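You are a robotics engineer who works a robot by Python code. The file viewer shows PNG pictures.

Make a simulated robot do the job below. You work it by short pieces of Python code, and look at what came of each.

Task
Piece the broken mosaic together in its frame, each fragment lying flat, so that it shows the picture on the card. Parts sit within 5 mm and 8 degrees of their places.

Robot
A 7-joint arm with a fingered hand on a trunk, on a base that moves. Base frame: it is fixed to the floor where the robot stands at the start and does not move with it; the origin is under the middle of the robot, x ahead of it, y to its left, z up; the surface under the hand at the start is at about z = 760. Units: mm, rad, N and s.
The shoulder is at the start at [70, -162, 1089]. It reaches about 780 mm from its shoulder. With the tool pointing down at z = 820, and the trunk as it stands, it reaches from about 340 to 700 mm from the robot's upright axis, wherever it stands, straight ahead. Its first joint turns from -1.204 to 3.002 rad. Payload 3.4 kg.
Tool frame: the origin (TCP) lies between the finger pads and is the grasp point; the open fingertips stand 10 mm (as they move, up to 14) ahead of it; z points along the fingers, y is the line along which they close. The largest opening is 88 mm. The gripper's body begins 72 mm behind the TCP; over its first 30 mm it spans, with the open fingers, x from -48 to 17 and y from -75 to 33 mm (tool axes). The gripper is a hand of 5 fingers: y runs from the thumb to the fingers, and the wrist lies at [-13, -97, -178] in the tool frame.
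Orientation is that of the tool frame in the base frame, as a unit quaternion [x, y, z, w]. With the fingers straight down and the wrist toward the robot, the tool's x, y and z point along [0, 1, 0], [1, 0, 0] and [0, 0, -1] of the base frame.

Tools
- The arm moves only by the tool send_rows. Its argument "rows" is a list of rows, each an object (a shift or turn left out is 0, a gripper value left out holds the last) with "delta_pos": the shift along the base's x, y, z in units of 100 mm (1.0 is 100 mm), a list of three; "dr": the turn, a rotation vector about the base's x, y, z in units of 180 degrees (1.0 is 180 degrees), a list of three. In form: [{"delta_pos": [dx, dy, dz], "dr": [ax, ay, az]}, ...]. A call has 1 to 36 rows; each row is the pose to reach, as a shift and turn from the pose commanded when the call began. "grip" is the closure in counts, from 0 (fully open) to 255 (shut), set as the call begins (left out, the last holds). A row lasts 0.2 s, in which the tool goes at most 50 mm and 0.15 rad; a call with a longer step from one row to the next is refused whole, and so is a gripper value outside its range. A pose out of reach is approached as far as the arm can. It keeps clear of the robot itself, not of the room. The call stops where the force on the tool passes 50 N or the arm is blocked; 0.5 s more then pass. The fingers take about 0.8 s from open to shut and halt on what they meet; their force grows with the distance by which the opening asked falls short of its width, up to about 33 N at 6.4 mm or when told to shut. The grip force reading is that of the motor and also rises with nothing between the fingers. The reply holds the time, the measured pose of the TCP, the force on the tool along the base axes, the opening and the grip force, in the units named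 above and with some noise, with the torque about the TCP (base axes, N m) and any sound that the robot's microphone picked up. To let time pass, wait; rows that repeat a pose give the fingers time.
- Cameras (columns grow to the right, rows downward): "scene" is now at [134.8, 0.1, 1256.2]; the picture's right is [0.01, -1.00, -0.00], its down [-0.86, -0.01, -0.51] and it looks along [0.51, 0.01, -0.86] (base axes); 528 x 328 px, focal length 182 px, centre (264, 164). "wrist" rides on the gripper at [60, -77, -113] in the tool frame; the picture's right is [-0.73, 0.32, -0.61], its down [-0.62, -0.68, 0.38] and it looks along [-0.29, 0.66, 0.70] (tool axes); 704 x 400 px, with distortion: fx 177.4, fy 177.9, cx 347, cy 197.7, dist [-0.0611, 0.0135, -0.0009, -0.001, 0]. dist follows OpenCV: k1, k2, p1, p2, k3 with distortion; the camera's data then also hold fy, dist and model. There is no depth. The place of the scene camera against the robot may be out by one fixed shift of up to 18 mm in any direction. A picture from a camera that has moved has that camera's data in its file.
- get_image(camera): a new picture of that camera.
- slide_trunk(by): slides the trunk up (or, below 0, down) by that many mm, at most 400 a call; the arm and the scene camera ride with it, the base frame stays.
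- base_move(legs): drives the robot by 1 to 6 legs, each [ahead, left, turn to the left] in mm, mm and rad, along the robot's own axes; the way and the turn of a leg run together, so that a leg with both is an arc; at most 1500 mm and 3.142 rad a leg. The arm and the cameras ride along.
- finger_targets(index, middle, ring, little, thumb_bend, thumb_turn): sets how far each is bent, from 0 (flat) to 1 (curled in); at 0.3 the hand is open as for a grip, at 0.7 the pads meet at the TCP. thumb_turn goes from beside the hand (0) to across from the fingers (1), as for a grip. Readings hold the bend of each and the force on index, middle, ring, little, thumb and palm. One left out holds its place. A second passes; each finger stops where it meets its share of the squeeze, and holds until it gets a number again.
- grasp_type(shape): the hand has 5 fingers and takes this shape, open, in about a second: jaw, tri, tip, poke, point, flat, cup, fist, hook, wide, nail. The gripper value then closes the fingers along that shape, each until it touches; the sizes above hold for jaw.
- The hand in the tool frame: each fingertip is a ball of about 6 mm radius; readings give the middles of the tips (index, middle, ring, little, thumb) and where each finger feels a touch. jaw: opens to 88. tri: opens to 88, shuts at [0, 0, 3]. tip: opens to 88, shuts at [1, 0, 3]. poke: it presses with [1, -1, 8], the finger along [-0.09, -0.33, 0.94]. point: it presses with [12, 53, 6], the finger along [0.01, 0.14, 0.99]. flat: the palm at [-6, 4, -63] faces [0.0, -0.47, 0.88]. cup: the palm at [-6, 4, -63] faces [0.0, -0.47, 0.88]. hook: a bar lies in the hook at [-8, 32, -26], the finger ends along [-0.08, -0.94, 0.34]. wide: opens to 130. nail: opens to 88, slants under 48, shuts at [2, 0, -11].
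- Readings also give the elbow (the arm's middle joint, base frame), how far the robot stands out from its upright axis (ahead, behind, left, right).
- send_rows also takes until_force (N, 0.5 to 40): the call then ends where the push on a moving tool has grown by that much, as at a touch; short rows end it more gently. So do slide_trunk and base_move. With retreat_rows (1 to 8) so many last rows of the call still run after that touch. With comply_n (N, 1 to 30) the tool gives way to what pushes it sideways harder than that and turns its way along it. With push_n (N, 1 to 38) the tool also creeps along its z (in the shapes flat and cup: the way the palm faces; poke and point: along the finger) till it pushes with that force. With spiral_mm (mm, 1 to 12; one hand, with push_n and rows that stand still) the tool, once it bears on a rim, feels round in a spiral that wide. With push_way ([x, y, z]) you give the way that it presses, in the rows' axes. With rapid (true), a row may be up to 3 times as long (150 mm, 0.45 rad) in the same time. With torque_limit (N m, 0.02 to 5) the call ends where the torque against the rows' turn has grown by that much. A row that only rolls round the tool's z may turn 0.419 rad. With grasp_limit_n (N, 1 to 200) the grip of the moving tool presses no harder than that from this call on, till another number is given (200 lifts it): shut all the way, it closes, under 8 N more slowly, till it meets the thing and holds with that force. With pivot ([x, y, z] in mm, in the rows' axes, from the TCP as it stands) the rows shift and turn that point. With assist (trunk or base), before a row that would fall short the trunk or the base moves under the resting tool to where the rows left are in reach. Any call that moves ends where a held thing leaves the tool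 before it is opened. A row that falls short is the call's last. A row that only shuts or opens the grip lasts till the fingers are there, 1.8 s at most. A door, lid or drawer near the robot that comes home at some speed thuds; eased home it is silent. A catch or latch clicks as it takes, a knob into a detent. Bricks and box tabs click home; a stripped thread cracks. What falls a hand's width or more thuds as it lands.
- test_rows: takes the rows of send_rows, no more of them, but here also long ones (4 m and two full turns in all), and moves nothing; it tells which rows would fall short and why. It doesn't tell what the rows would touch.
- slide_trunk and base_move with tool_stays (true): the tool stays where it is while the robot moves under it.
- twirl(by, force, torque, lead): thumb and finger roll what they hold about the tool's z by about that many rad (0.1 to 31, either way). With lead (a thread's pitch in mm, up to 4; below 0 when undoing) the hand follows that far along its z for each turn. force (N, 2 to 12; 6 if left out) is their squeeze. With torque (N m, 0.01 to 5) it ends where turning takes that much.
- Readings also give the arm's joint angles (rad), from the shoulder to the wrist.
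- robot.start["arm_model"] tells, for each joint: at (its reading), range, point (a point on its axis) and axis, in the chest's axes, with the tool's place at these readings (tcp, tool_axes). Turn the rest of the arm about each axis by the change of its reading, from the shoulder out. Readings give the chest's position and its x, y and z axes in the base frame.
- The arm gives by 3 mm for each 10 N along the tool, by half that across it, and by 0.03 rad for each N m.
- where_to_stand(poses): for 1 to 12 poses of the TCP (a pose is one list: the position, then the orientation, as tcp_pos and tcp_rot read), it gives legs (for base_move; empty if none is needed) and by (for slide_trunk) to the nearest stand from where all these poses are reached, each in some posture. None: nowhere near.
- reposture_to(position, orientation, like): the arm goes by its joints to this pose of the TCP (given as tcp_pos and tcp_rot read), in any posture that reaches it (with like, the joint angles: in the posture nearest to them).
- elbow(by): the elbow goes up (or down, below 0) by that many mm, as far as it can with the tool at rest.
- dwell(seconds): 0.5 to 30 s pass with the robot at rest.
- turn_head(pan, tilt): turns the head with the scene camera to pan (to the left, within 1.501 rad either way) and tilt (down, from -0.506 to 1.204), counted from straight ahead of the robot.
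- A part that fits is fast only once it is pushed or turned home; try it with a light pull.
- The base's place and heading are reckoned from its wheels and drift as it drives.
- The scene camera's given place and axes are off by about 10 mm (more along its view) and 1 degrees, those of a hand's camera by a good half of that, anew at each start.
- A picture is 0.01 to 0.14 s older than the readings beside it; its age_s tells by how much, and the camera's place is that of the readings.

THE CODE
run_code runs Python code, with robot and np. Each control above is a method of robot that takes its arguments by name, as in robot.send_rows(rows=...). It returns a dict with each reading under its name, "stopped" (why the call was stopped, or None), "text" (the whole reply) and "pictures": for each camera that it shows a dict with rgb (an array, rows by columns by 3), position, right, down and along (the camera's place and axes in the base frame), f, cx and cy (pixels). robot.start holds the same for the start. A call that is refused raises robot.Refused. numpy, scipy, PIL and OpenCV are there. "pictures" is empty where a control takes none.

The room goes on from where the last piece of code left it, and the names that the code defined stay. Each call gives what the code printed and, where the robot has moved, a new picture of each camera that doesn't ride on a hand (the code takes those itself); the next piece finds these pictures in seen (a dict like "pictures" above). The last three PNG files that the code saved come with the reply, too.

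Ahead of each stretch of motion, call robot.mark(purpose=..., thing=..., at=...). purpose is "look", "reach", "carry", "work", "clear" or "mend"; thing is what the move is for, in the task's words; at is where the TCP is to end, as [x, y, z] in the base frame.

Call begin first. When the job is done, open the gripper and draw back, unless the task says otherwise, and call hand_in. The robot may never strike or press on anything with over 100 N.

Request:
begin()

```text
The code runs in /workdir/runs/start0.
time_s: 0.0
tcp_pos: [449.9, 74.5, 1086.5]
tcp_rot: [0.708, 0.706, 0.001, -0.001]
contact_force: [0.0, -0.1, 0.7]
ft_torque: [-0.01, -0.01, -0.02]
width: 87.8
grasp_force: 0.1
shape: jaw
bend: [0.3, 0.3, 0.3, 0.3, 0.3, 0.97]
finger forces: [0.0, 0.0, 0.1, 0.1, 0.0, 0.0]
fingertips: [[4.5, 48.8, 1.3], [-8.7, 50.4, 3.6], [-23.9, 49.6, 0.5], [-35.9, 48.0, -16.6], [0.8, -49.8, 1.2]]
joint angles: [2.335, 0.182, -1.812, 1.792, -1.503, 1.332, -1.552]
elbow: [299.2, -189.0, 1300.4]
trunk travel left (down, up): [-575.0, 365.0]
robot x, y, heading: [0.6, 1.4, 0.004]
stands out: [514.0, 261.0, 261.0, 261.0]
chest position: [0.7, -1.5, 1089.1]
chest axes: [[1.0, 0.0, -0.0007], [0.0, 1.0, 0.0008], [0.0007, -0.0008, 1.0]]
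head pan, tilt: [0.012, 1.04]
at 0 s; pictures: scene
```

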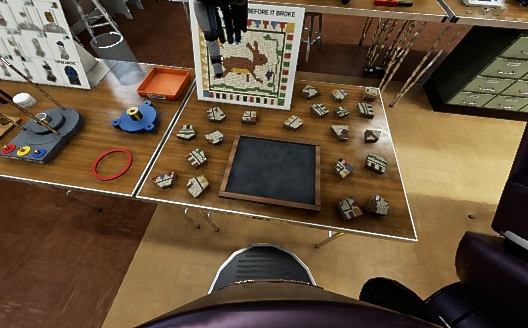

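```python
import numpy as np, cv2, os
from PIL import Image
print(robot.start.keys())
print(robot.start['arm_model'])
r = robot.get_image(camera='scene')
print(r.keys())
p = r['pictures']['scene']
print({k:v for k,v in p.items() if k!='rgb'})
im = Image.fromarray(p['rgb']); im.resize((528*3,328*3), Image.LANCZOS).save('scene0.png')
r2 = robot.get_image(camera='wrist')
pw = r2['pictures']['wrist']
print({k:v for k,v in pw.items() if k!='rgb'})
Image.fromarray(pw['rgb']).resize((704*2,400*2), Image.LANCZOS).save('wrist0.png')
print(r2['text'])
```

```text
dict_keys(['stopped', 'text', 'time_s', 'tcp_pos', 'tcp_rot', 'contact_force', 'ft_torque', 'width', 'grasp_force', 'shape', 'bend', 'finger forces', 'fingertips', 'joint angles', 'elbow', 'trunk travel left (down, up)', 'robot x, y, heading', 'stands out', 'chest position', 'chest axes', 'head pan, tilt', 'pictures', 'arm_model'])
{'at': [2.33543, 0.18151, -1.81183, 1.79263, -1.5029, 1.33238, -1.55142], 'range': [[-1.15192, 2.96706], [-0.40143, 2.56563], [-2.56563, 2.56563], [0.03491, 2.51327], [-2.86234, 2.86234], [-1.41372, 1.41372], [-3.00197, 3.00197]], 'point': [[69.2, -94.3, 0.1], [69.2, -160.8, 0.2], [135.0, -177.5, 63.3], [296.7, -189.2, 209.3], [329.0, -107.1, 211.2], [351.8, 65.4, 175.7], [385.0, 65.3, 131.8]], 'axis': [[0.0, -1.0, 0.0008], [0.6928, -0.0005, -0.7211], [0.7093, -0.1799, 0.6816], [-0.6417, 0.2353, 0.7299], [0.1286, 0.9713, -0.2001], [-0.7979, -0.0185, -0.6025], [0.6026, -0.001, -0.798]], 'slides': [False, False, False, False, False, False, False], 'tcp': [448.9, 77.8, -2.1], 'tool_axes': [[0.0012, 1.0, -0.0003], [1.0, -0.0012, 0.001], [0.001, -0.0003, -1.0]]}
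dict_keys(['stopped', 'text', 'taken', 'pictures'])
{'position': array([1.3480e+02, 1.0000e-01, 1.2562e+03]), 'right': array([ 1.210e-02, -9.999e-01, -8.000e-04]), 'down': array([-0.8625, -0.0101, -0.506 ]), 'along': array([ 0.5059,  0.0068, -0.8625]), 'f': 182.2, 'cx': 264.0, 'cy': 164.0, 'age_s': 0.022}
{'position': array([ 374.2,  135.2, 1198.6]), 'right': array([ 0.3217, -0.7275,  0.606 ]), 'down': array([-0.6829, -0.6216, -0.3837]), 'along': array([ 0.6559, -0.2905, -0.6967]), 'f': 177.4, 'cx': 347.0, 'cy': 197.7, 'fy': 177.9, 'dist': array([-0.0611,  0.0135, -0.0009, -0.001 ,  0.    ]), 'model': 'radial', 'age_s': 0.029}
taken
at 0 s; pictures: scene0.png, wrist0.png
```

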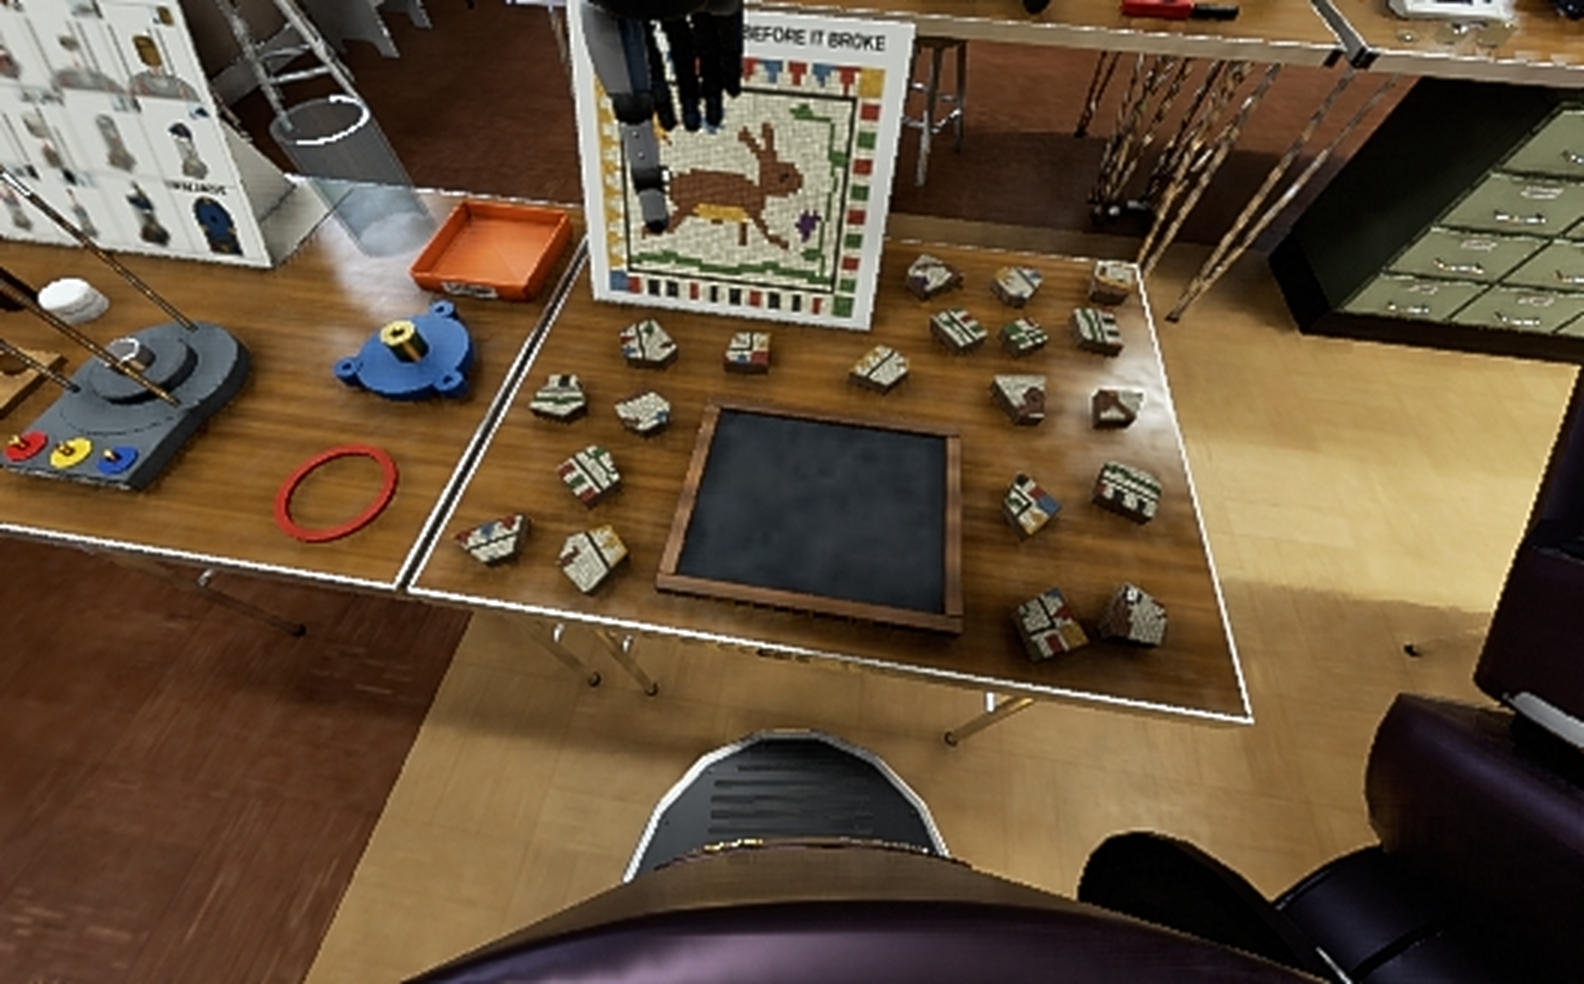

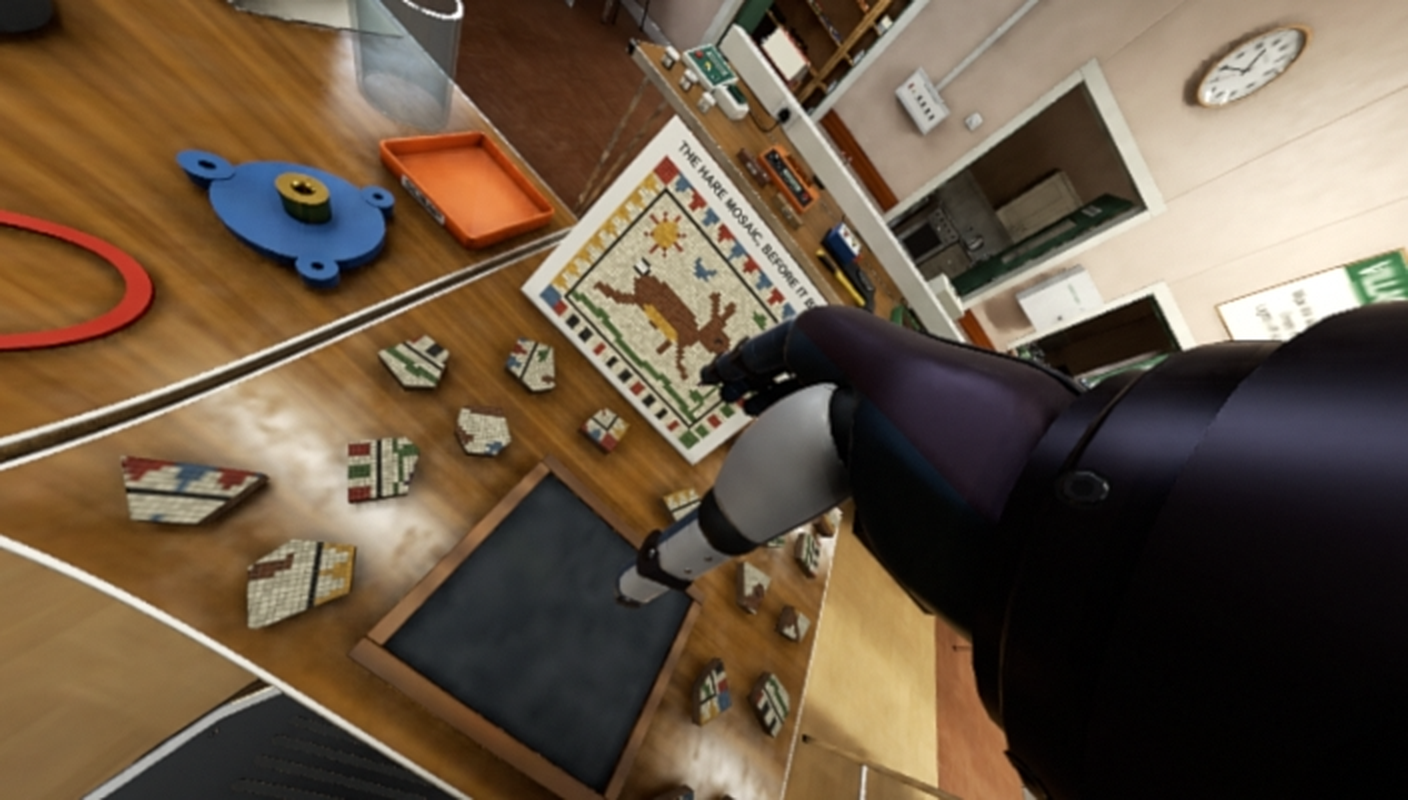

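```python
import pickle, time
from scipy.spatial.transform import Rotation as Rot
def grab(cam, n=1):
    ims=[]; ps=[]
    for i in range(n):
        p = robot.get_image(camera=cam)['pictures'][cam]
        ims.append(p['rgb'].astype(np.float32)); ps.append(p)
    q = dict(ps[-1]); q['rgb']=np.mean(ims,0); q['all']=ims
    for k in ['position','right','down','along']:
        q[k]=np.mean([np.array(p[k]) for p in ps],0)
    return q
def proj(p, X):
    X=np.asarray(X,float); d=X-np.asarray(p['position'])
    x=d@np.asarray(p['right']); y=d@np.asarray(p['down']); z=d@np.asarray(p['along'])
    z=np.where(z<1e-3,1e-3,z)
    x=x/z; y=y/z
    if 'dist' in p:
        k1,k2,p1,p2,k3=p['dist']; r2=x*x+y*y
        g=1+k1*r2+k2*r2*r2+k3*r2**3
        x,y=x*g+2*p1*x*y+p2*(r2+2*x*x), y*g+p1*(r2+2*y*y)+2*p2*x*y
    return np.stack([p['f']*x+p['cx'], p.get('fy',p['f'])*y+p['cy']],-1)
def ray(p, uv):
    uv=np.asarray(uv,float)
    xd=(uv[...,0]-p['cx'])/p['f']; yd=(uv[...,1]-p['cy'])/p.get('fy',p['f'])
    x,y=xd.copy(),yd.copy()
    if 'dist' in p:
        k1,k2,p1,p2,k3=p['dist']
        for i in range(40):
            r2=x*x+y*y; g=1+k1*r2+k2*r2*r2+k3*r2**3
            x,y=(xd-2*p1*x*y-p2*(r2+2*x*x))/g,(yd-p1*(r2+2*y*y)-2*p2*x*y)/g
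    return x[...,None]*np.asarray(p['right'])+y[...,None]*np.asarray(p['down'])+np.asarray(p['along'])
def onz(p, uv, z):
    d=ray(p,uv); o=np.asarray(p['position'])
    t=(z-o[2])/d[...,2]
    return o+d*t[...,None]
def ortho(p, x0,x1,y0,y1,z,s, interp=cv2.INTER_CUBIC):
    # picture: up=+x, left=+y ; s px/mm
    H=int((x1-x0)*s); W=int((y1-y0)*s)
    xs=x1-(np.arange(H)+0.5)/s; ys=y1-(np.arange(W)+0.5)/s
    X=np.stack(np.broadcast_arrays(xs[:,None],ys[None,:],np.full((1,1),z)),-1)
    uv=proj(p,X).astype(np.float32)
    return cv2.remap(p['rgb'].astype(np.float32),uv[...,0],uv[...,1],interp)
def save(name, a):
    Image.fromarray(np.clip(a,0,255).astype(np.uint8)).save(name)
def gridlines(im,x0,x1,y0,y1,s,step=50):
    im=np.ascontiguousarray(np.clip(im,0,255).astype(np.uint8))
    for x in range(int(np.ceil(x0/step)*step),int(x1)+1,step):
        r=int((x1-x)*s); cv2.line(im,(0,r),(10,r),(0,255,255),1); cv2.putText(im,str(x),(12,r+4),0,0.4,(0,255,255),1)
    for y in range(int(np.ceil(y0/step)*step),int(y1)+1,step):
        c=int((y1-y)*s); cv2.line(im,(c,0),(c,10),(0,255,255),1); cv2.putText(im,str(y),(c-12,22),0,0.4,(0,255,255),1)
    return im
S0=grab('scene',12); W0=grab('wrist',12)
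print('noise', np.std(np.array(S0['all']),0).mean(), np.std(np.array(W0['all']),0).mean())
print([np.abs(a-S0['all'][0]).mean().round(2) for a in S0['all']])
save('o_scene.png',gridlines(ortho(S0,250,800,-450,400,775,1.8),250,800,-450,400,1.8))
save('o_wrist.png',gridlines(ortho(W0,250,800,-450,400,775,1.8),250,800,-450,400,1.8))
```

```text
noise 0.70996565 2.7548082
[np.float32(0.0), np.float32(0.79), np.float32(0.79), np.float32(0.79), np.float32(0.79), np.float32(0.79), np.float32(0.79), np.float32(0.79), np.float32(0.79), np.float32(0.79), np.float32(0.79), np.float32(0.79)]
at 0 s; pictures: o_scene.png, o_wrist.png
```

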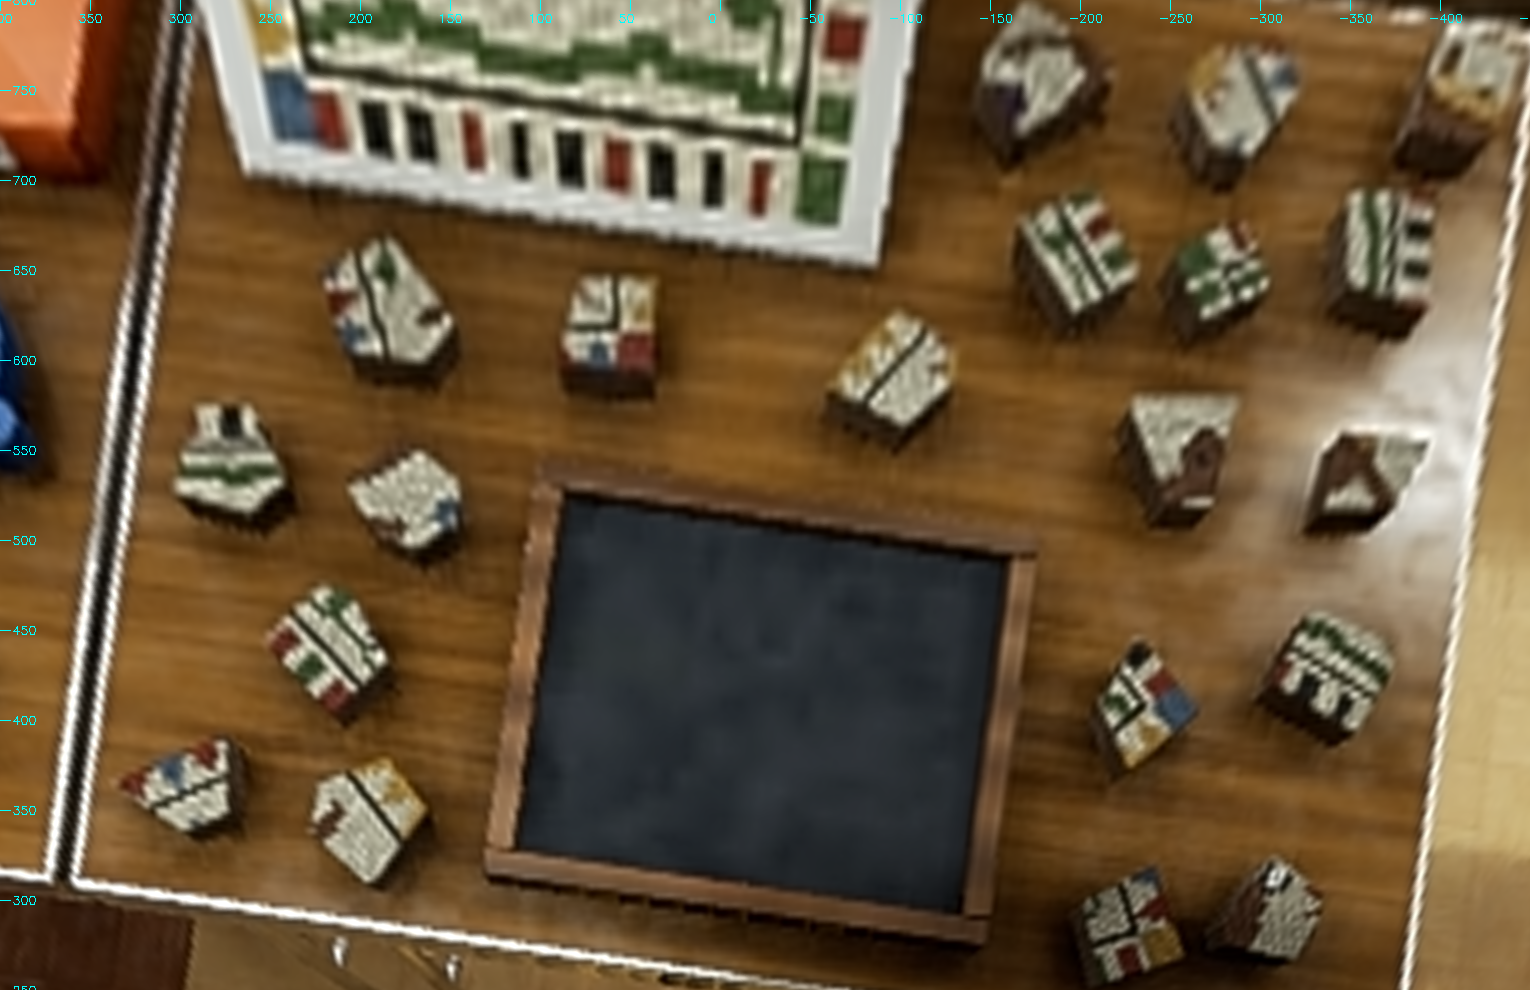

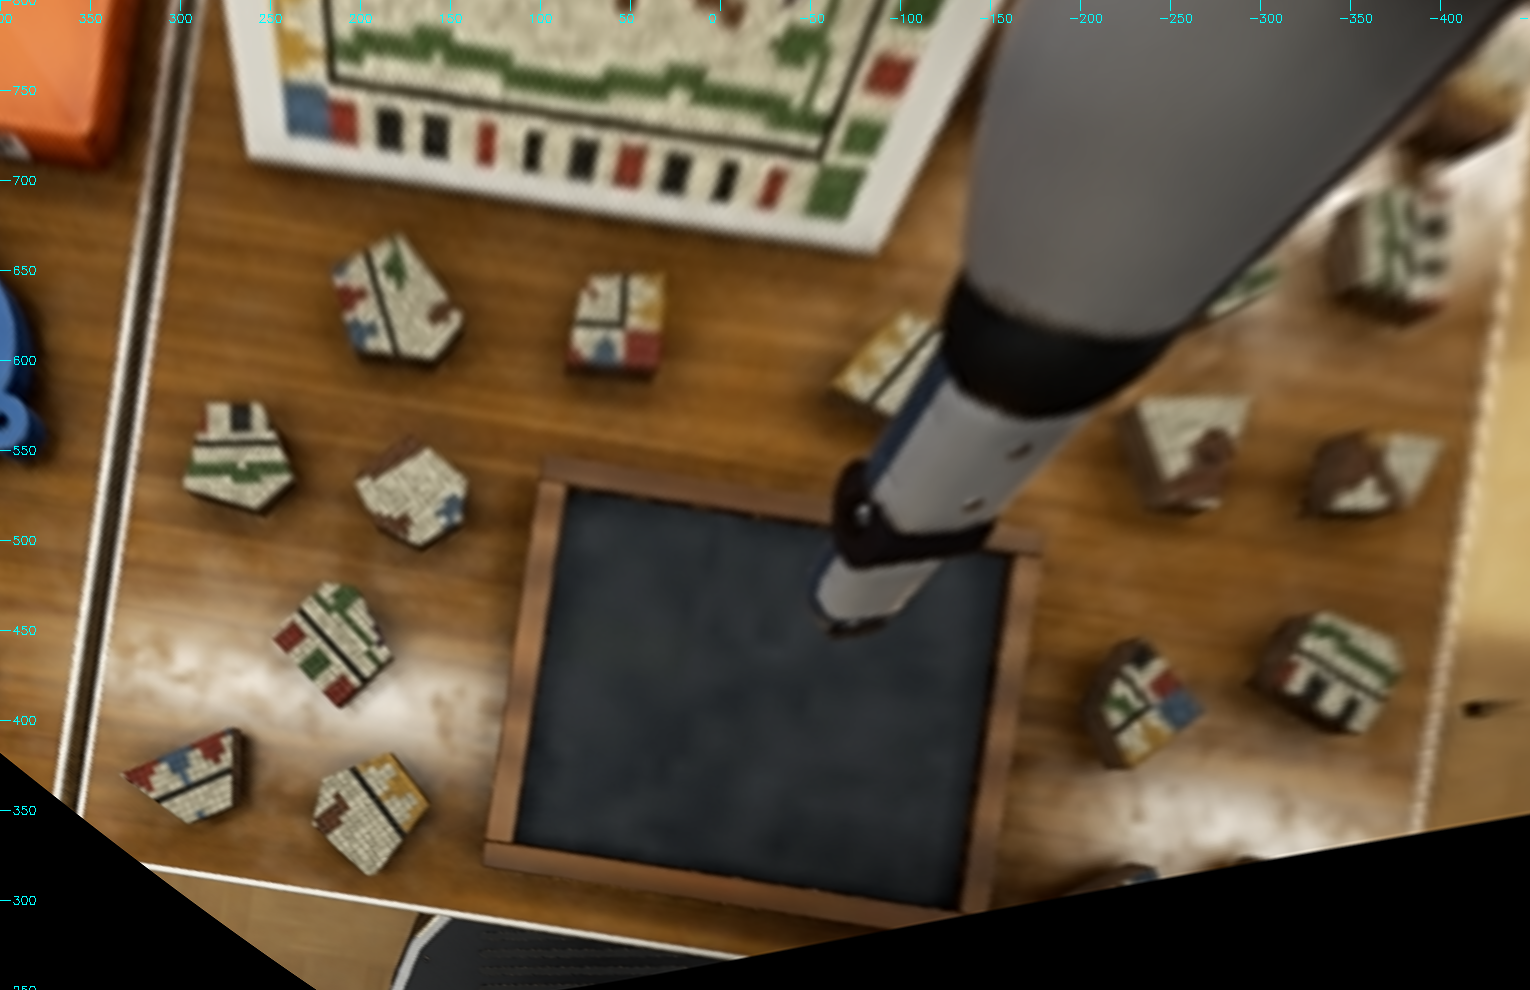

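```python
def crop(p,u0,u1,v0,v1,k,name=None,ticks=10):
    a=p['rgb'].astype(np.float32)
    H=int((v1-v0)*k); W=int((u1-u0)*k)
    us=u0+(np.arange(W))/k; vs=v0+(np.arange(H))/k
    U,V=np.meshgrid(us,vs)
    im=cv2.remap(a,U.astype(np.float32),V.astype(np.float32),cv2.INTER_CUBIC)
    im=np.ascontiguousarray(np.clip(im,0,255).astype(np.uint8))
    if ticks:
        for u in range(int(np.ceil(u0/ticks)*ticks),int(u1),ticks):
            c=int((u-u0)*k); cv2.line(im,(c,0),(c,8),(0,255,255),1); cv2.putText(im,str(u),(c-12,20),0,0.4,(0,255,255),1)
        for v in range(int(np.ceil(v0/ticks)*ticks),int(v1),ticks):
            r=int((v-v0)*k); cv2.line(im,(0,r),(8,r),(0,255,255),1); cv2.putText(im,str(v),(10,r+4),0,0.4,(0,255,255),1)
    if name: save(name,im)
    return im
crop(S0,185,315,0,120,9,'card_s.png')
crop(W0,255,425,50,240,6,'card_w.png')
```

```text
at 0 s; pictures: card_s.png, card_w.png
```

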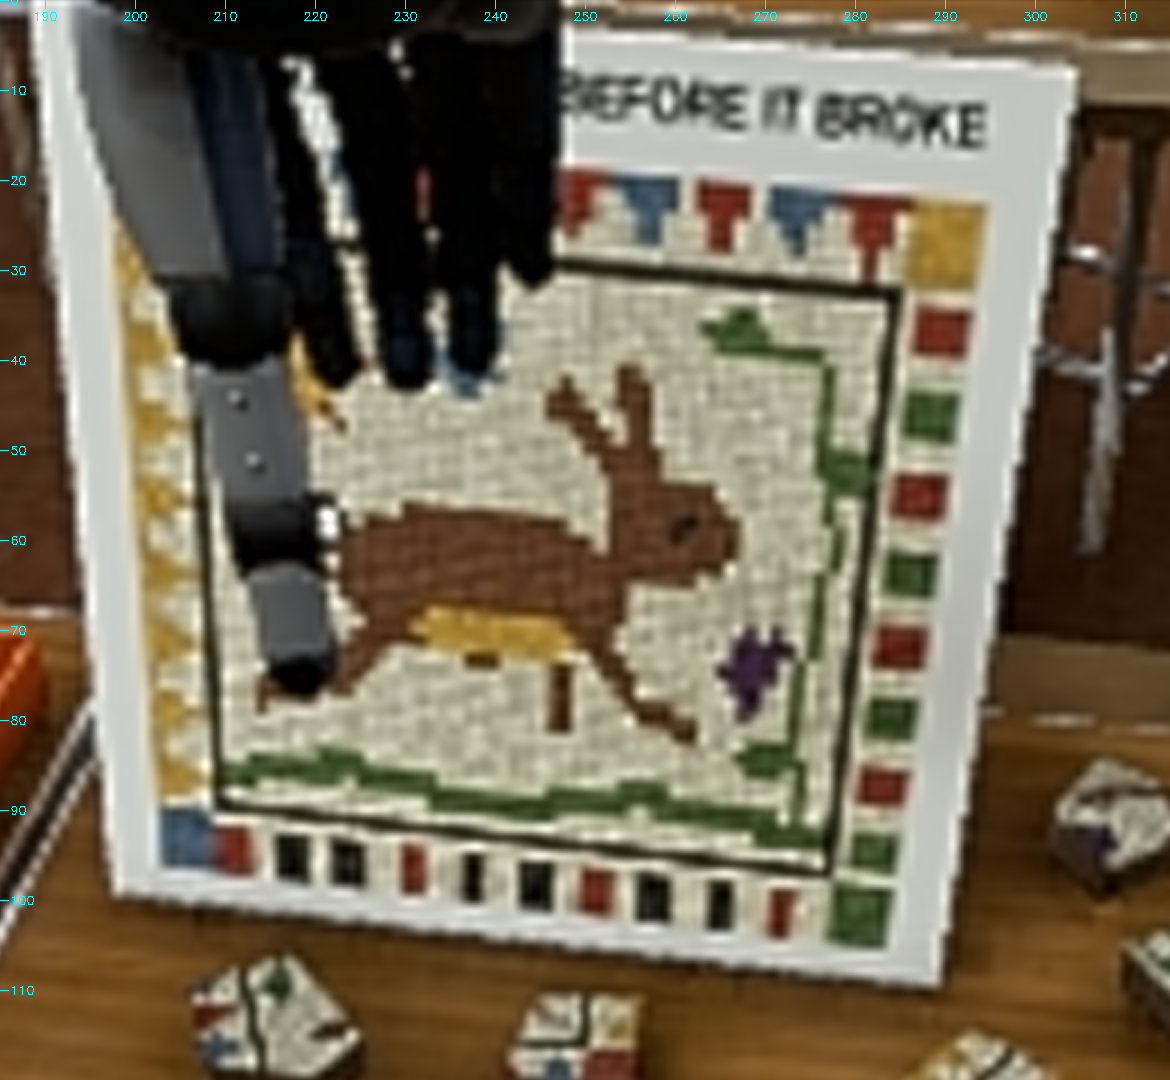

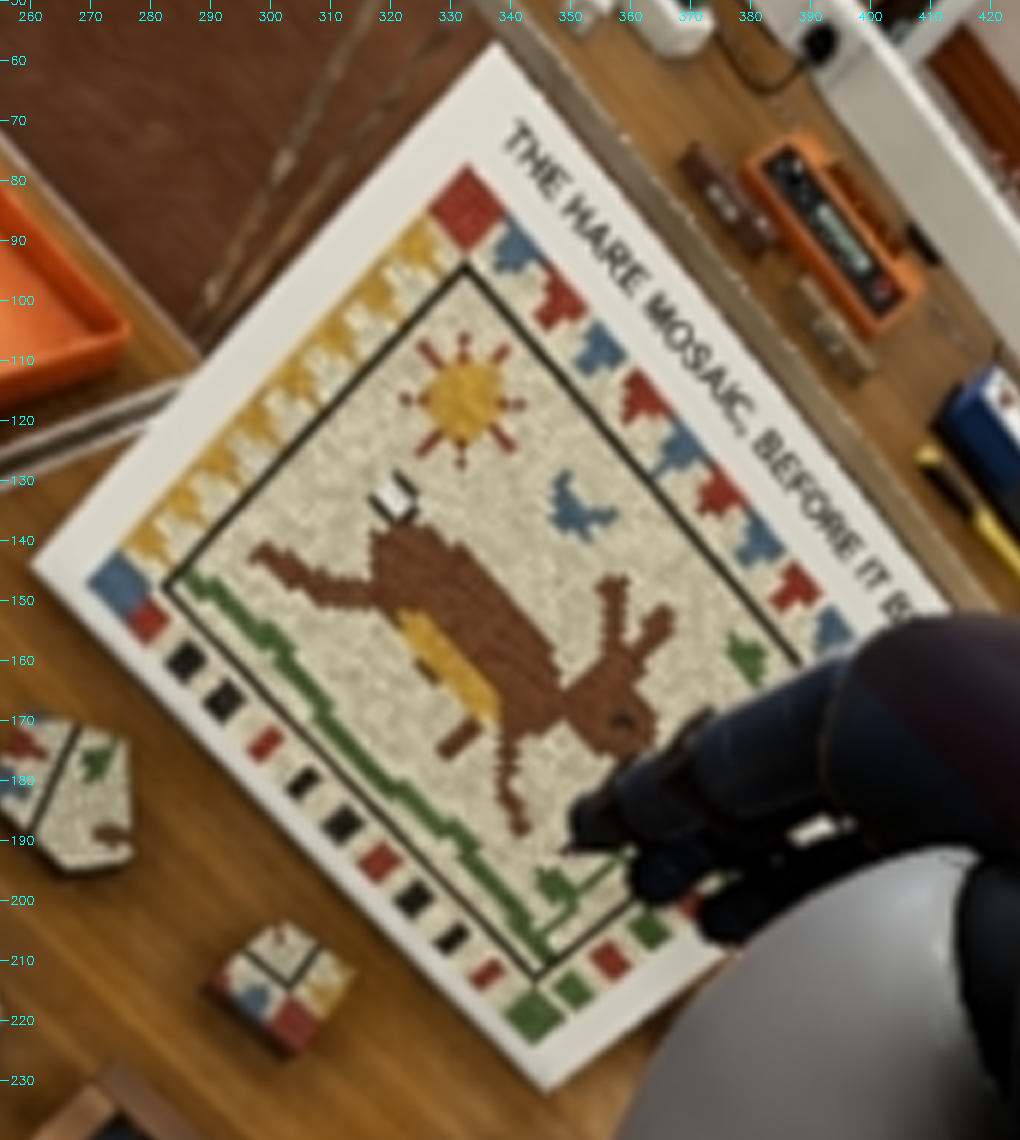

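```python
from scipy.optimize import least_squares
# card coords: u right, v up, origin mosaic centre; W=250 fixed
obsS={'TR':(294.5,22.5),'BR':(283.3,105),'BL':(203,96.2),'iTR':(284.5,32.5),'iBR':(277,97),'iBL':(209.5,89.3),'cBL':(197.5,99.3),'cBR':(289.5,109.7),'cTR':(304.5,7.5)}
obsW={'TL':(332.8,77.3),'BL':(269.3,147),'BR':(343.7,224),'iTL':(332.5,94),'iBL':(282.5,147.5),'iBR':(344.5,213),'cTL':(337.7,56.7),'cBL':(260,144),'cBR':(346.5,232)}
def cardpt(k,g):
    H,b,ms,mb,mt=g; W=250
    sx=1 if k[-1]=='R' else -1; sy=1 if k[-2]=='T' else -1
    if k[0]=='i': return np.array([sx*(W/2-b),sy*(H/2-b),0])
    if k[0]=='c': return np.array([sx*(W/2+ms),sy*(H/2+(mt if sy>0 else mb)),0])
    return np.array([sx*W/2,sy*H/2,0])
R0=np.array([[ -0.13,-0.99,0],[0.5,-0.06,0.86],[0,0,0]]); R0[2]=np.cross(R0[0],R0[1]); R0=Rot.from_matrix(R0.T)
def res(x):
    out=[]
    for p,obs,o in((S0,obsS,0),(W0,obsW,6)):
        R=Rot.from_rotvec(x[o:o+3])*R0
        for k,uv in obs.items():
            out+=list(proj(p,R.apply(cardpt(k,x[12:]))+x[o+3:o+6])-uv)
    return np.array(out)
x0=np.r_[0,0,0,600,60,950,0,0,0,600,60,950,200,22,15,10,30]
sol=least_squares(res,x0); print(sol.x.round(3), np.abs(sol.fun).max(), sol.fun.std())
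cx_=sol.x
def cardimg(p,x,s=5,m=8,H=200):
    R=Rot.from_rotvec(x[:3])*R0
    us=-125-m+(np.arange(int((250+2*m)*s))+0.5)/s; vs=H/2+m-(np.arange(int((H+2*m)*s))+0.5)/s
    U,V=np.meshgrid(us,vs); X=R.apply(np.stack([U,V,0*U],-1).reshape(-1,3)).reshape(U.shape+(3,))+x[3:6]
    uv=proj(p,X).astype(np.float32)
    return cv2.remap(p['rgb'].astype(np.float32),uv[...,0],uv[...,1],cv2.INTER_CUBIC)
save('cs.png',cardimg(S0,cx_[:6],4)); save('cw.png',cardimg(W0,cx_[6:12],4))
```

```text
[ 1.30000e-02  4.60000e-02 -1.70000e-02  6.35391e+02  6.28540e+01
  9.58720e+02 -1.00000e-03 -4.00000e-03 -2.50000e-02  6.84813e+02
  8.78570e+01  9.47865e+02  1.99693e+02  2.15720e+01  1.96120e+01
  1.08520e+01  3.10600e+01] 0.38330847869974605 0.14063318599121202
at 0 s; pictures: cs.png, cw.png
```

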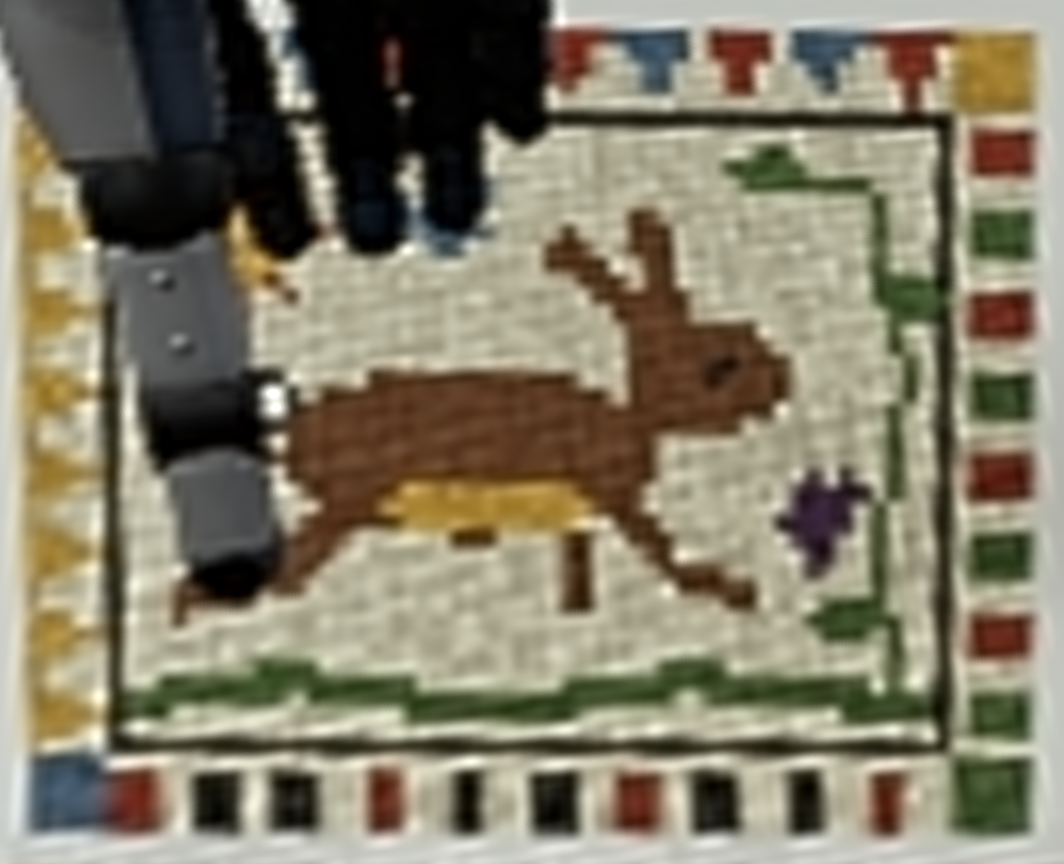

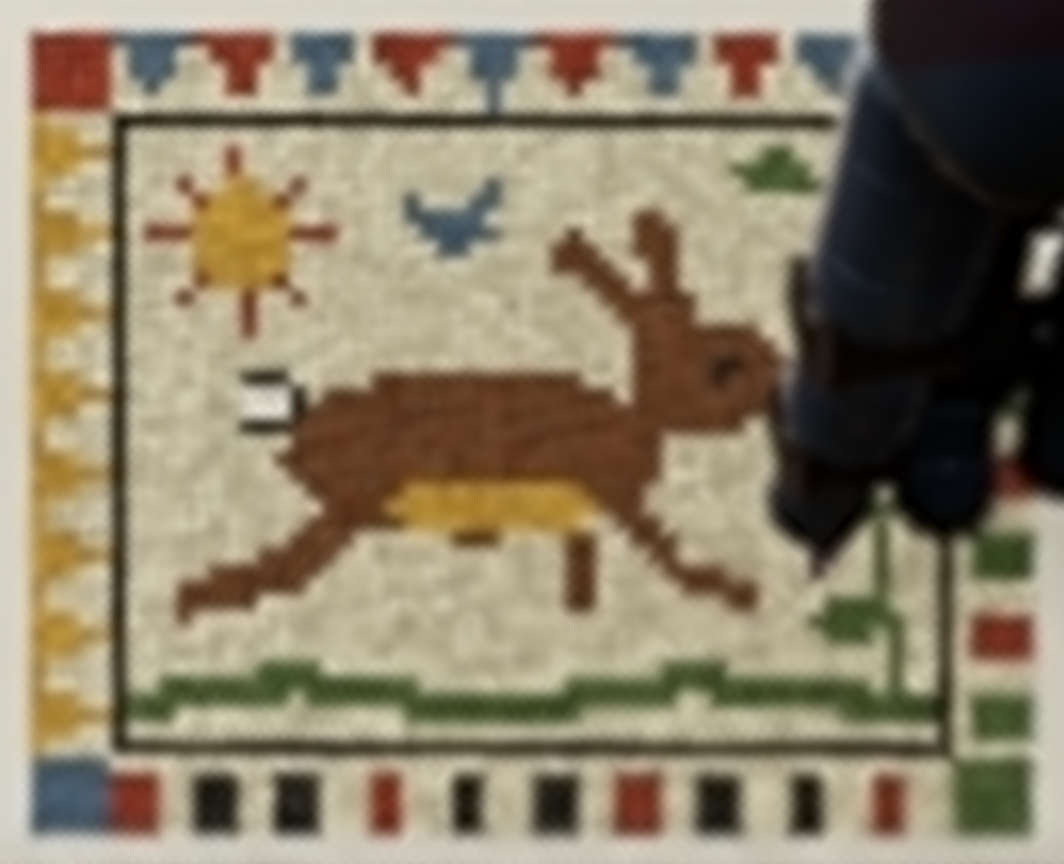

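```python
SR=4; MR=12
cs=cardimg(S0,cx_[:6],SR,MR); cw=cardimg(W0,cx_[6:12],SR,MR)
# colour-match scene to wrist in the shared area
mk=np.zeros(cs.shape[:2],bool); mk[300:850,400:770]=True
A=np.c_[cs[mk],np.ones(mk.sum())]; Mx=np.linalg.lstsq(A,cw[mk],rcond=None)[0]
cs2=np.c_[cs.reshape(-1,3),np.ones(cs.shape[0]*cs.shape[1])]@Mx; cs2=cs2.reshape(cs.shape)
w=np.clip((np.arange(cs.shape[1])-700)/50,0,1)[None,:,None]
REF=(cw*(1-w)+cs2*w).astype(np.float32)
save('ref.png',REF)
cent={'A':(633,185),'B':(622,60),'C':(545,270),'D':(523,173),'E':(442,215),'F':(365,293),'G':(347,195),'H':(595,-97),
'I':(760,-178),'J':(742,-288),'K':(760,-418),'L':(660,-200),'M':(648,-278),'N':(662,-370),'O':(552,-258),'P':(538,-360),'Q':(408,-237),'R':(428,-340),'S':(285,-228),'T':(298,-305)}
def tiles(p,keys,z=777,h=45,s=4,ncol=4,cent=cent):
    T=[]
    for k in keys:
        x,y=cent[k]; t=np.ascontiguousarray(np.clip(ortho(p,x-h,x+h,y-h,y+h,z,s),0,255).astype(np.uint8))
        cv2.putText(t,k,(5,22),0,0.8,(0,255,255),2); T.append(t)
    while len(T)%ncol: T.append(T[0]*0)
    return np.vstack([np.hstack(T[i:i+ncol]) for i in range(0,len(T),ncol)])
save('t1.png',tiles(S0,'HIJKLMNOPQRST'[:12]))
save('t2.png',np.vstack([tiles(W0,'ABCDEFGQ'),tiles(S0,'TABC')]))
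```

```text
at 0 s; pictures: ref.png, t1.png, t2.png
```

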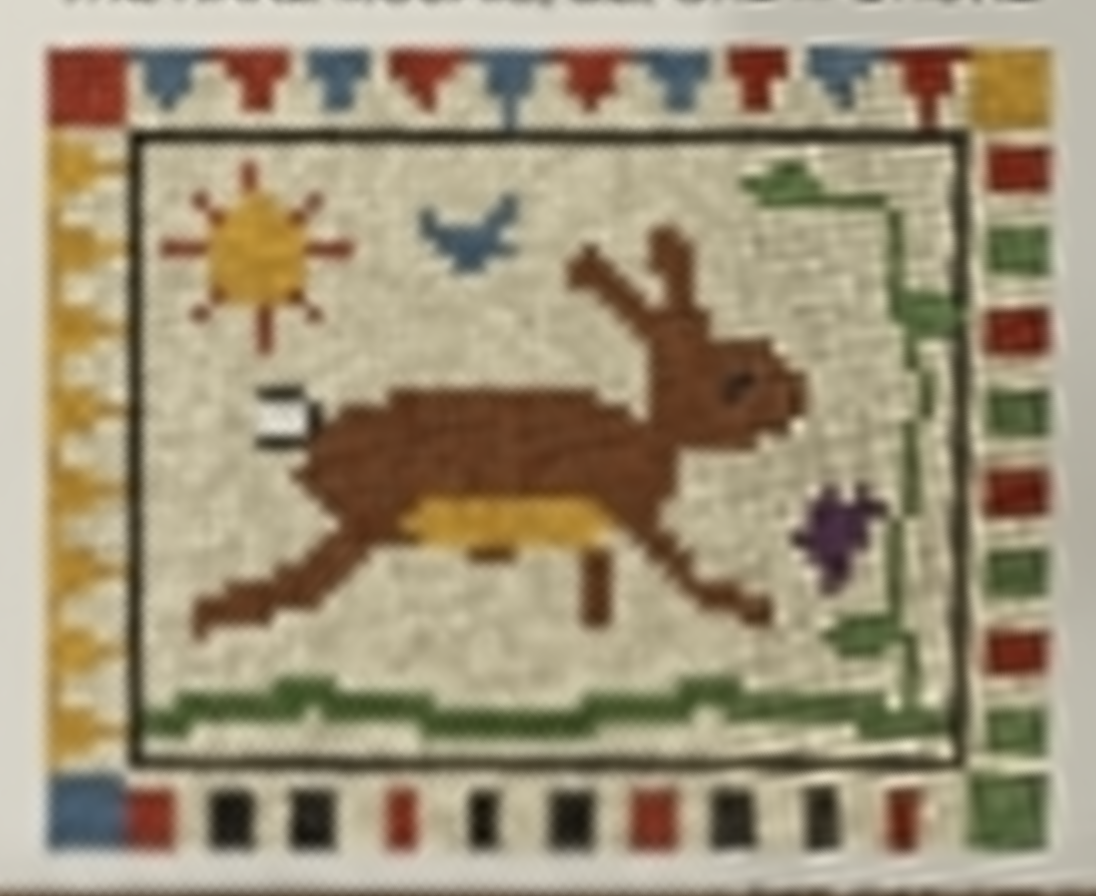

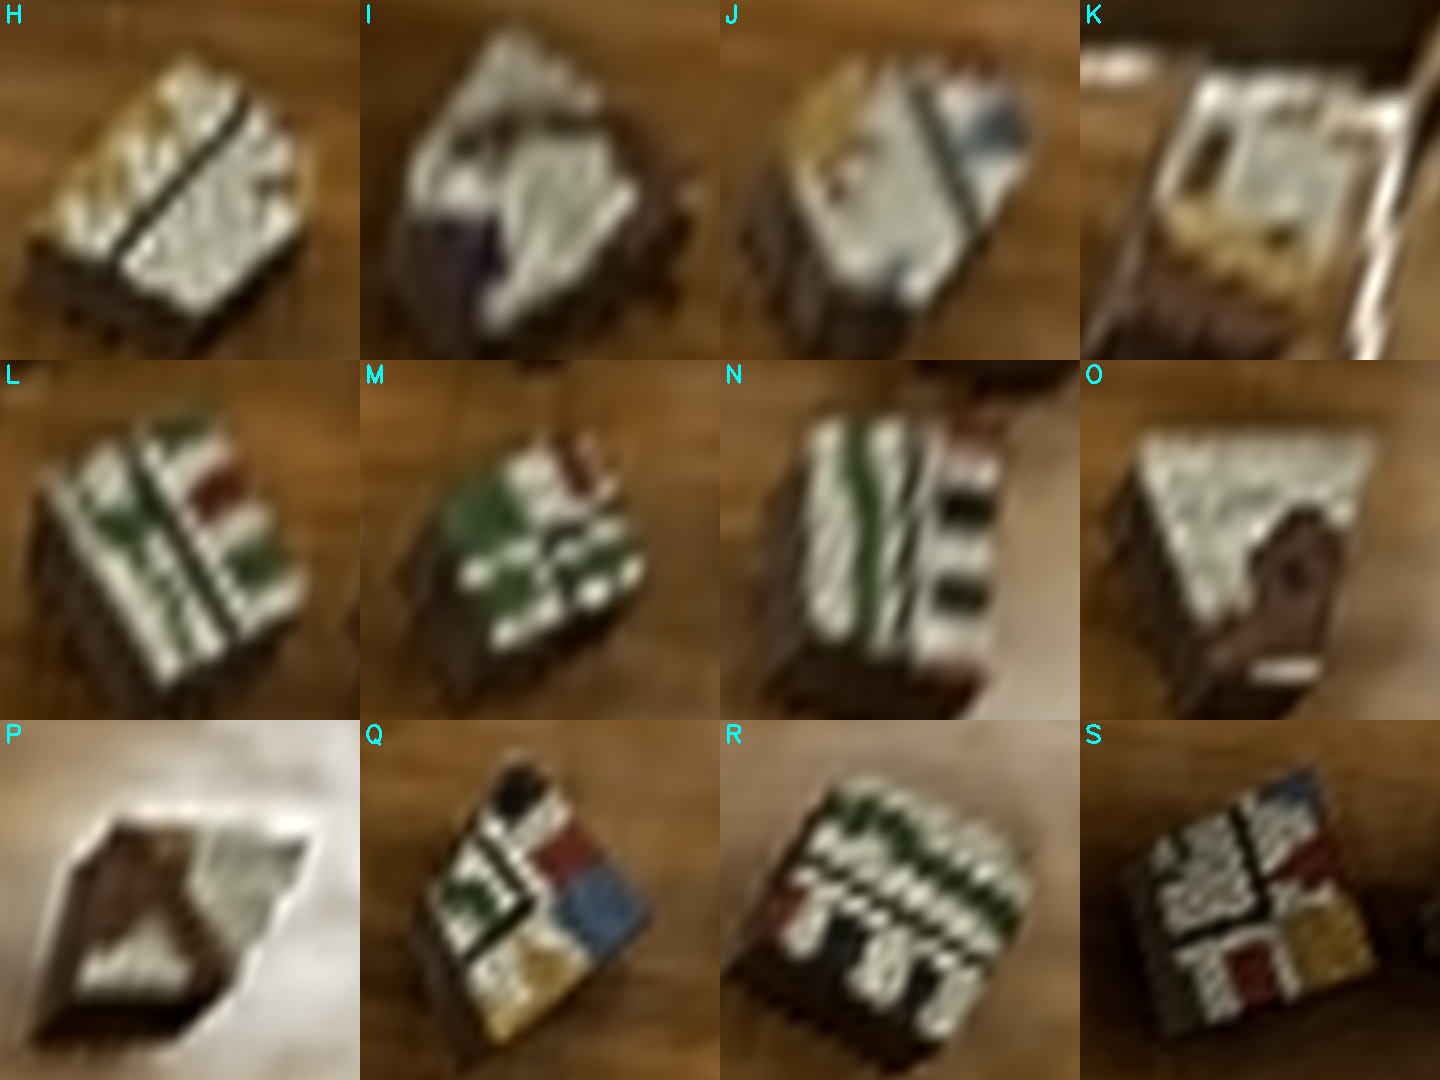

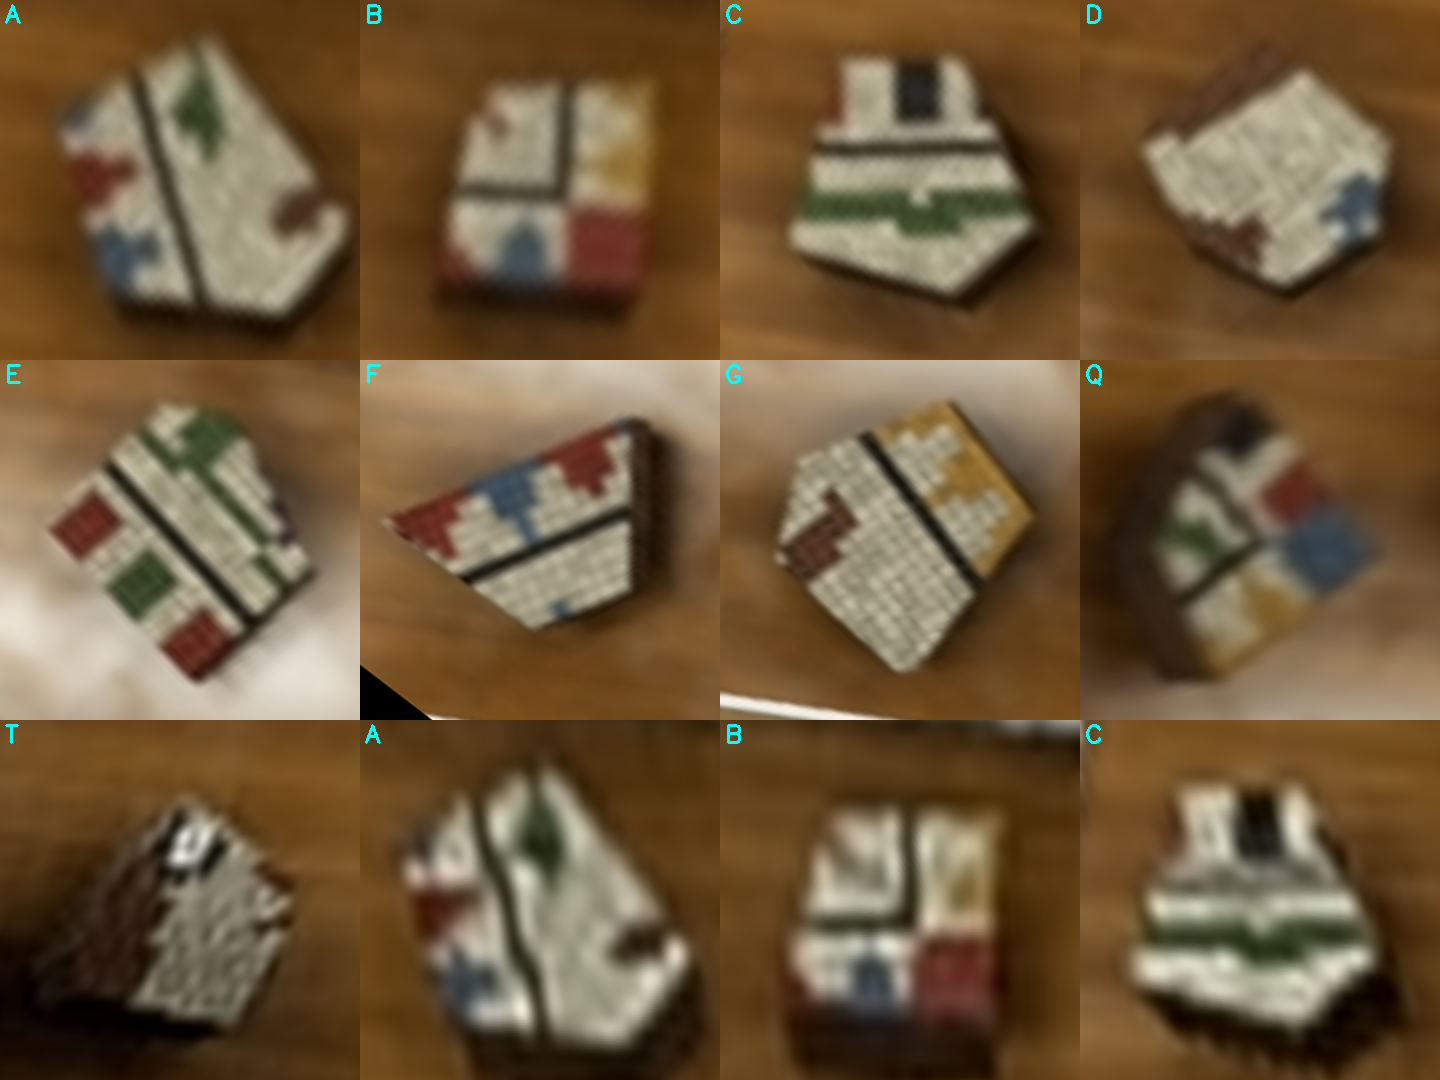

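```python
pp={'H':[(185,58),(305,145),(305,220),(200,315),(40,228)],'I':[(150,20),(330,175),(135,330),(45,235),(50,165)],
'J':[(65,140),(135,55),(265,35),(320,140),(200,305),(120,275)],'K':[(120,78),(305,88),(225,330),(55,260)],
'L':[(40,110),(200,45),(310,235),(165,325)],'M':[(80,140),(215,55),(290,210),(140,295)],'N':[(90,58),(290,55),(265,320),(90,275)],
'O':[(55,75),(300,75),(240,320),(130,310)],'P':[(110,100),(305,115),(235,260),(185,280),(70,275)],'Q':[(160,30),(290,190),(140,325),(70,175)],
'R':[(125,55),(255,85),(312,160),(220,325),(35,205)],'S':[(75,115),(230,45),(295,245),(100,320)],'T':[(185,72),(300,165),(235,305),(60,265)],
'A':[(205,35),(350,215),(280,312),(110,295),(55,115)],'B':[(135,82),(295,80),(285,285),(85,282),(100,170)],'C':[(125,58),(240,58),(315,220),(240,290),(70,245)],
'D':[(190,40),(312,140),(300,230),(205,288),(115,245),(62,148)],'E':[(165,40),(230,58),(312,210),(195,322),(48,168)],'F':[(22,160),(272,58),(272,228),(175,270)],
'G':[(228,40),(315,158),(185,312),(55,195),(78,100)]}
layout=['BJFAS','HTDOL','GPKIE','QCNRM']
src={k:(W0 if k in 'ABCDEFG' else S0) for k in pp}
polyW={k:np.array([[cent[k][0]+45-v/4,cent[k][1]+45-u/4] for u,v in pp[k]]) for k in pp}
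def R2(a): return np.array([[np.cos(a),-np.sin(a)],[np.sin(a),np.cos(a)]])
def samp(img,uv):
    uv=np.asarray(uv,np.float32); sh=uv.shape[:-1]; uv=uv.reshape(-1,2); n=len(uv)
    m=int(np.ceil(n/1000)); pad=np.zeros((m*1000,2),np.float32); pad[:n]=uv; pad=pad.reshape(m,1000,2)
    o=cv2.remap(img,pad[...,0],pad[...,1],cv2.INTER_LINEAR,borderMode=cv2.BORDER_REPLICATE)
    return o.reshape((m*1000,)+img.shape[2:])[:n].reshape(sh+img.shape[2:])
def refuv(m): # mosaic coords (u right, v up, centre origin)
    return np.stack([(m[...,0]+125+MR)*SR-0.5,(100+MR-m[...,1])*SR-0.5],-1)
def inpoly(P,pts,margin=0):
    c=P.mean(0); ok=np.ones(pts.shape[:-1],bool)
    for i in range(len(P)):
        a,b=P[i],P[(i+1)%len(P)]; n=np.array([b[1]-a[1],a[0]-b[0]]); n/=np.linalg.norm(n)
        if (c-a)@n>0: n=-n
        ok&=((pts-a)@n<-margin)
    return ok
def gridin(P,step,margin):
    g=np.stack(np.meshgrid(np.arange(P[:,0].min(),P[:,0].max(),step),np.arange(P[:,1].min(),P[:,1].max(),step)),-1).reshape(-1,2)
    return g[inpoly(P,g,margin)]
def nrm(a):
    a=a-a.mean(-2,keepdims=True); return a/np.sqrt((a*a).sum((-1,-2),keepdims=True))
from scipy.optimize import minimize
REFb=cv2.GaussianBlur(REF,(0,0),3)
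pose0={}
for r,row in enumerate(layout):
  for c,k in enumerate(row):
    P=polyW[k]; g=gridin(P,2,2); c0=P.mean(0)
    val=nrm(samp(src[k]['rgb'],proj(src[k],np.c_[g,np.full(len(g),777)])))
    m0=np.array([-100+50*c,75-50*r]); best=[]
    offs=np.stack(np.meshgrid(np.arange(-20,21,2.),np.arange(-20,21,2.)),-1).reshape(-1,2)+m0
    for a in np.radians(np.arange(0,360,5)):
        m=((g-c0)@R2(a).T)[None]+offs[:,None]
        sc=(nrm(samp(REFb,refuv(m)))*val).sum((1,2)); i=sc.argmax(); best.append((sc[i],a,*offs[i]))
    b=max(best)
    f=lambda x:-(nrm(samp(REFb,refuv((g-c0)@R2(x[0]/30).T+x[1:])))*val).sum()
    s=minimize(f,[b[1]*30,b[2],b[3]],method='Nelder-Mead',options=dict(initial_simplex=np.array([b[1]*30,b[2],b[3]])+np.vstack([np.zeros(3),np.eye(3)])))
    a=s.x[0]/30; pose0[k]=(a,s.x[1:],c0)
    print(k,round(-s.fun,3),round(np.degrees(a),1),s.x[1:].round(1))
out=np.zeros_like(REF); ov=np.ascontiguousarray(REF.astype(np.uint8))
U,V=np.meshgrid((np.arange(REF.shape[1])+0.5)/SR-125-MR,100+MR-(np.arange(REF.shape[0])+0.5)/SR); MM=np.stack([U,V],-1)
polyM={}
for k,(a,m,c0) in pose0.items():
    polyM[k]=(polyW[k]-c0)@R2(a).T+m
    ins=inpoly(polyM[k],MM); wxy=(MM[ins]-m)@R2(a)+c0
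    out[ins]=samp(src[k]['rgb'],proj(src[k],np.c_[wxy,np.full(len(wxy),777)]))
    cv2.polylines(ov,[refuv(polyM[k]).round().astype(np.int32)],True,(0,0,255),1); cv2.putText(ov,k,tuple(refuv(m).astype(int)),0,0.8,(255,0,255),2)
save('asm.png',out); save('ov.png',ov)
```

```text
B 0.965 273.2 [-97.7  74.2]
J 0.834 158.7 [-54.4  68.3]
F 0.986 66.9 [-6.2 79.4]
A 0.958 343.7 [41.5 70.7]
S 0.932 162.1 [99.5 75.7]
H 0.911 131.6 [-96.2  24. ]
T 0.91 210.8 [-51.  18.]
D 0.985 239.1 [-3.8 35.4]
O 0.974 0.0 [52.7 24.2]
L 0.88 60.3 [103.2  24. ]
G 0.969 232.8 [-95.9 -32.9]
P 0.965 11.5 [-52.6 -25.9]
K 0.907 294.1 [ -1.8 -34.2]
I 0.873 223.8 [ 53.6 -27.8]
E 0.952 227.1 [ 96.9 -35.2]
Q 0.964 320.7 [-101.2  -78.1]
C 0.99 268.6 [-58.3 -72.7]
N 0.929 2.9 [ -1.9 -77.8]
R 0.937 121.7 [ 52.8 -71.7]
M 0.857 245.5 [103.3 -80.5]
at 0 s; pictures: asm.png, ov.png
```

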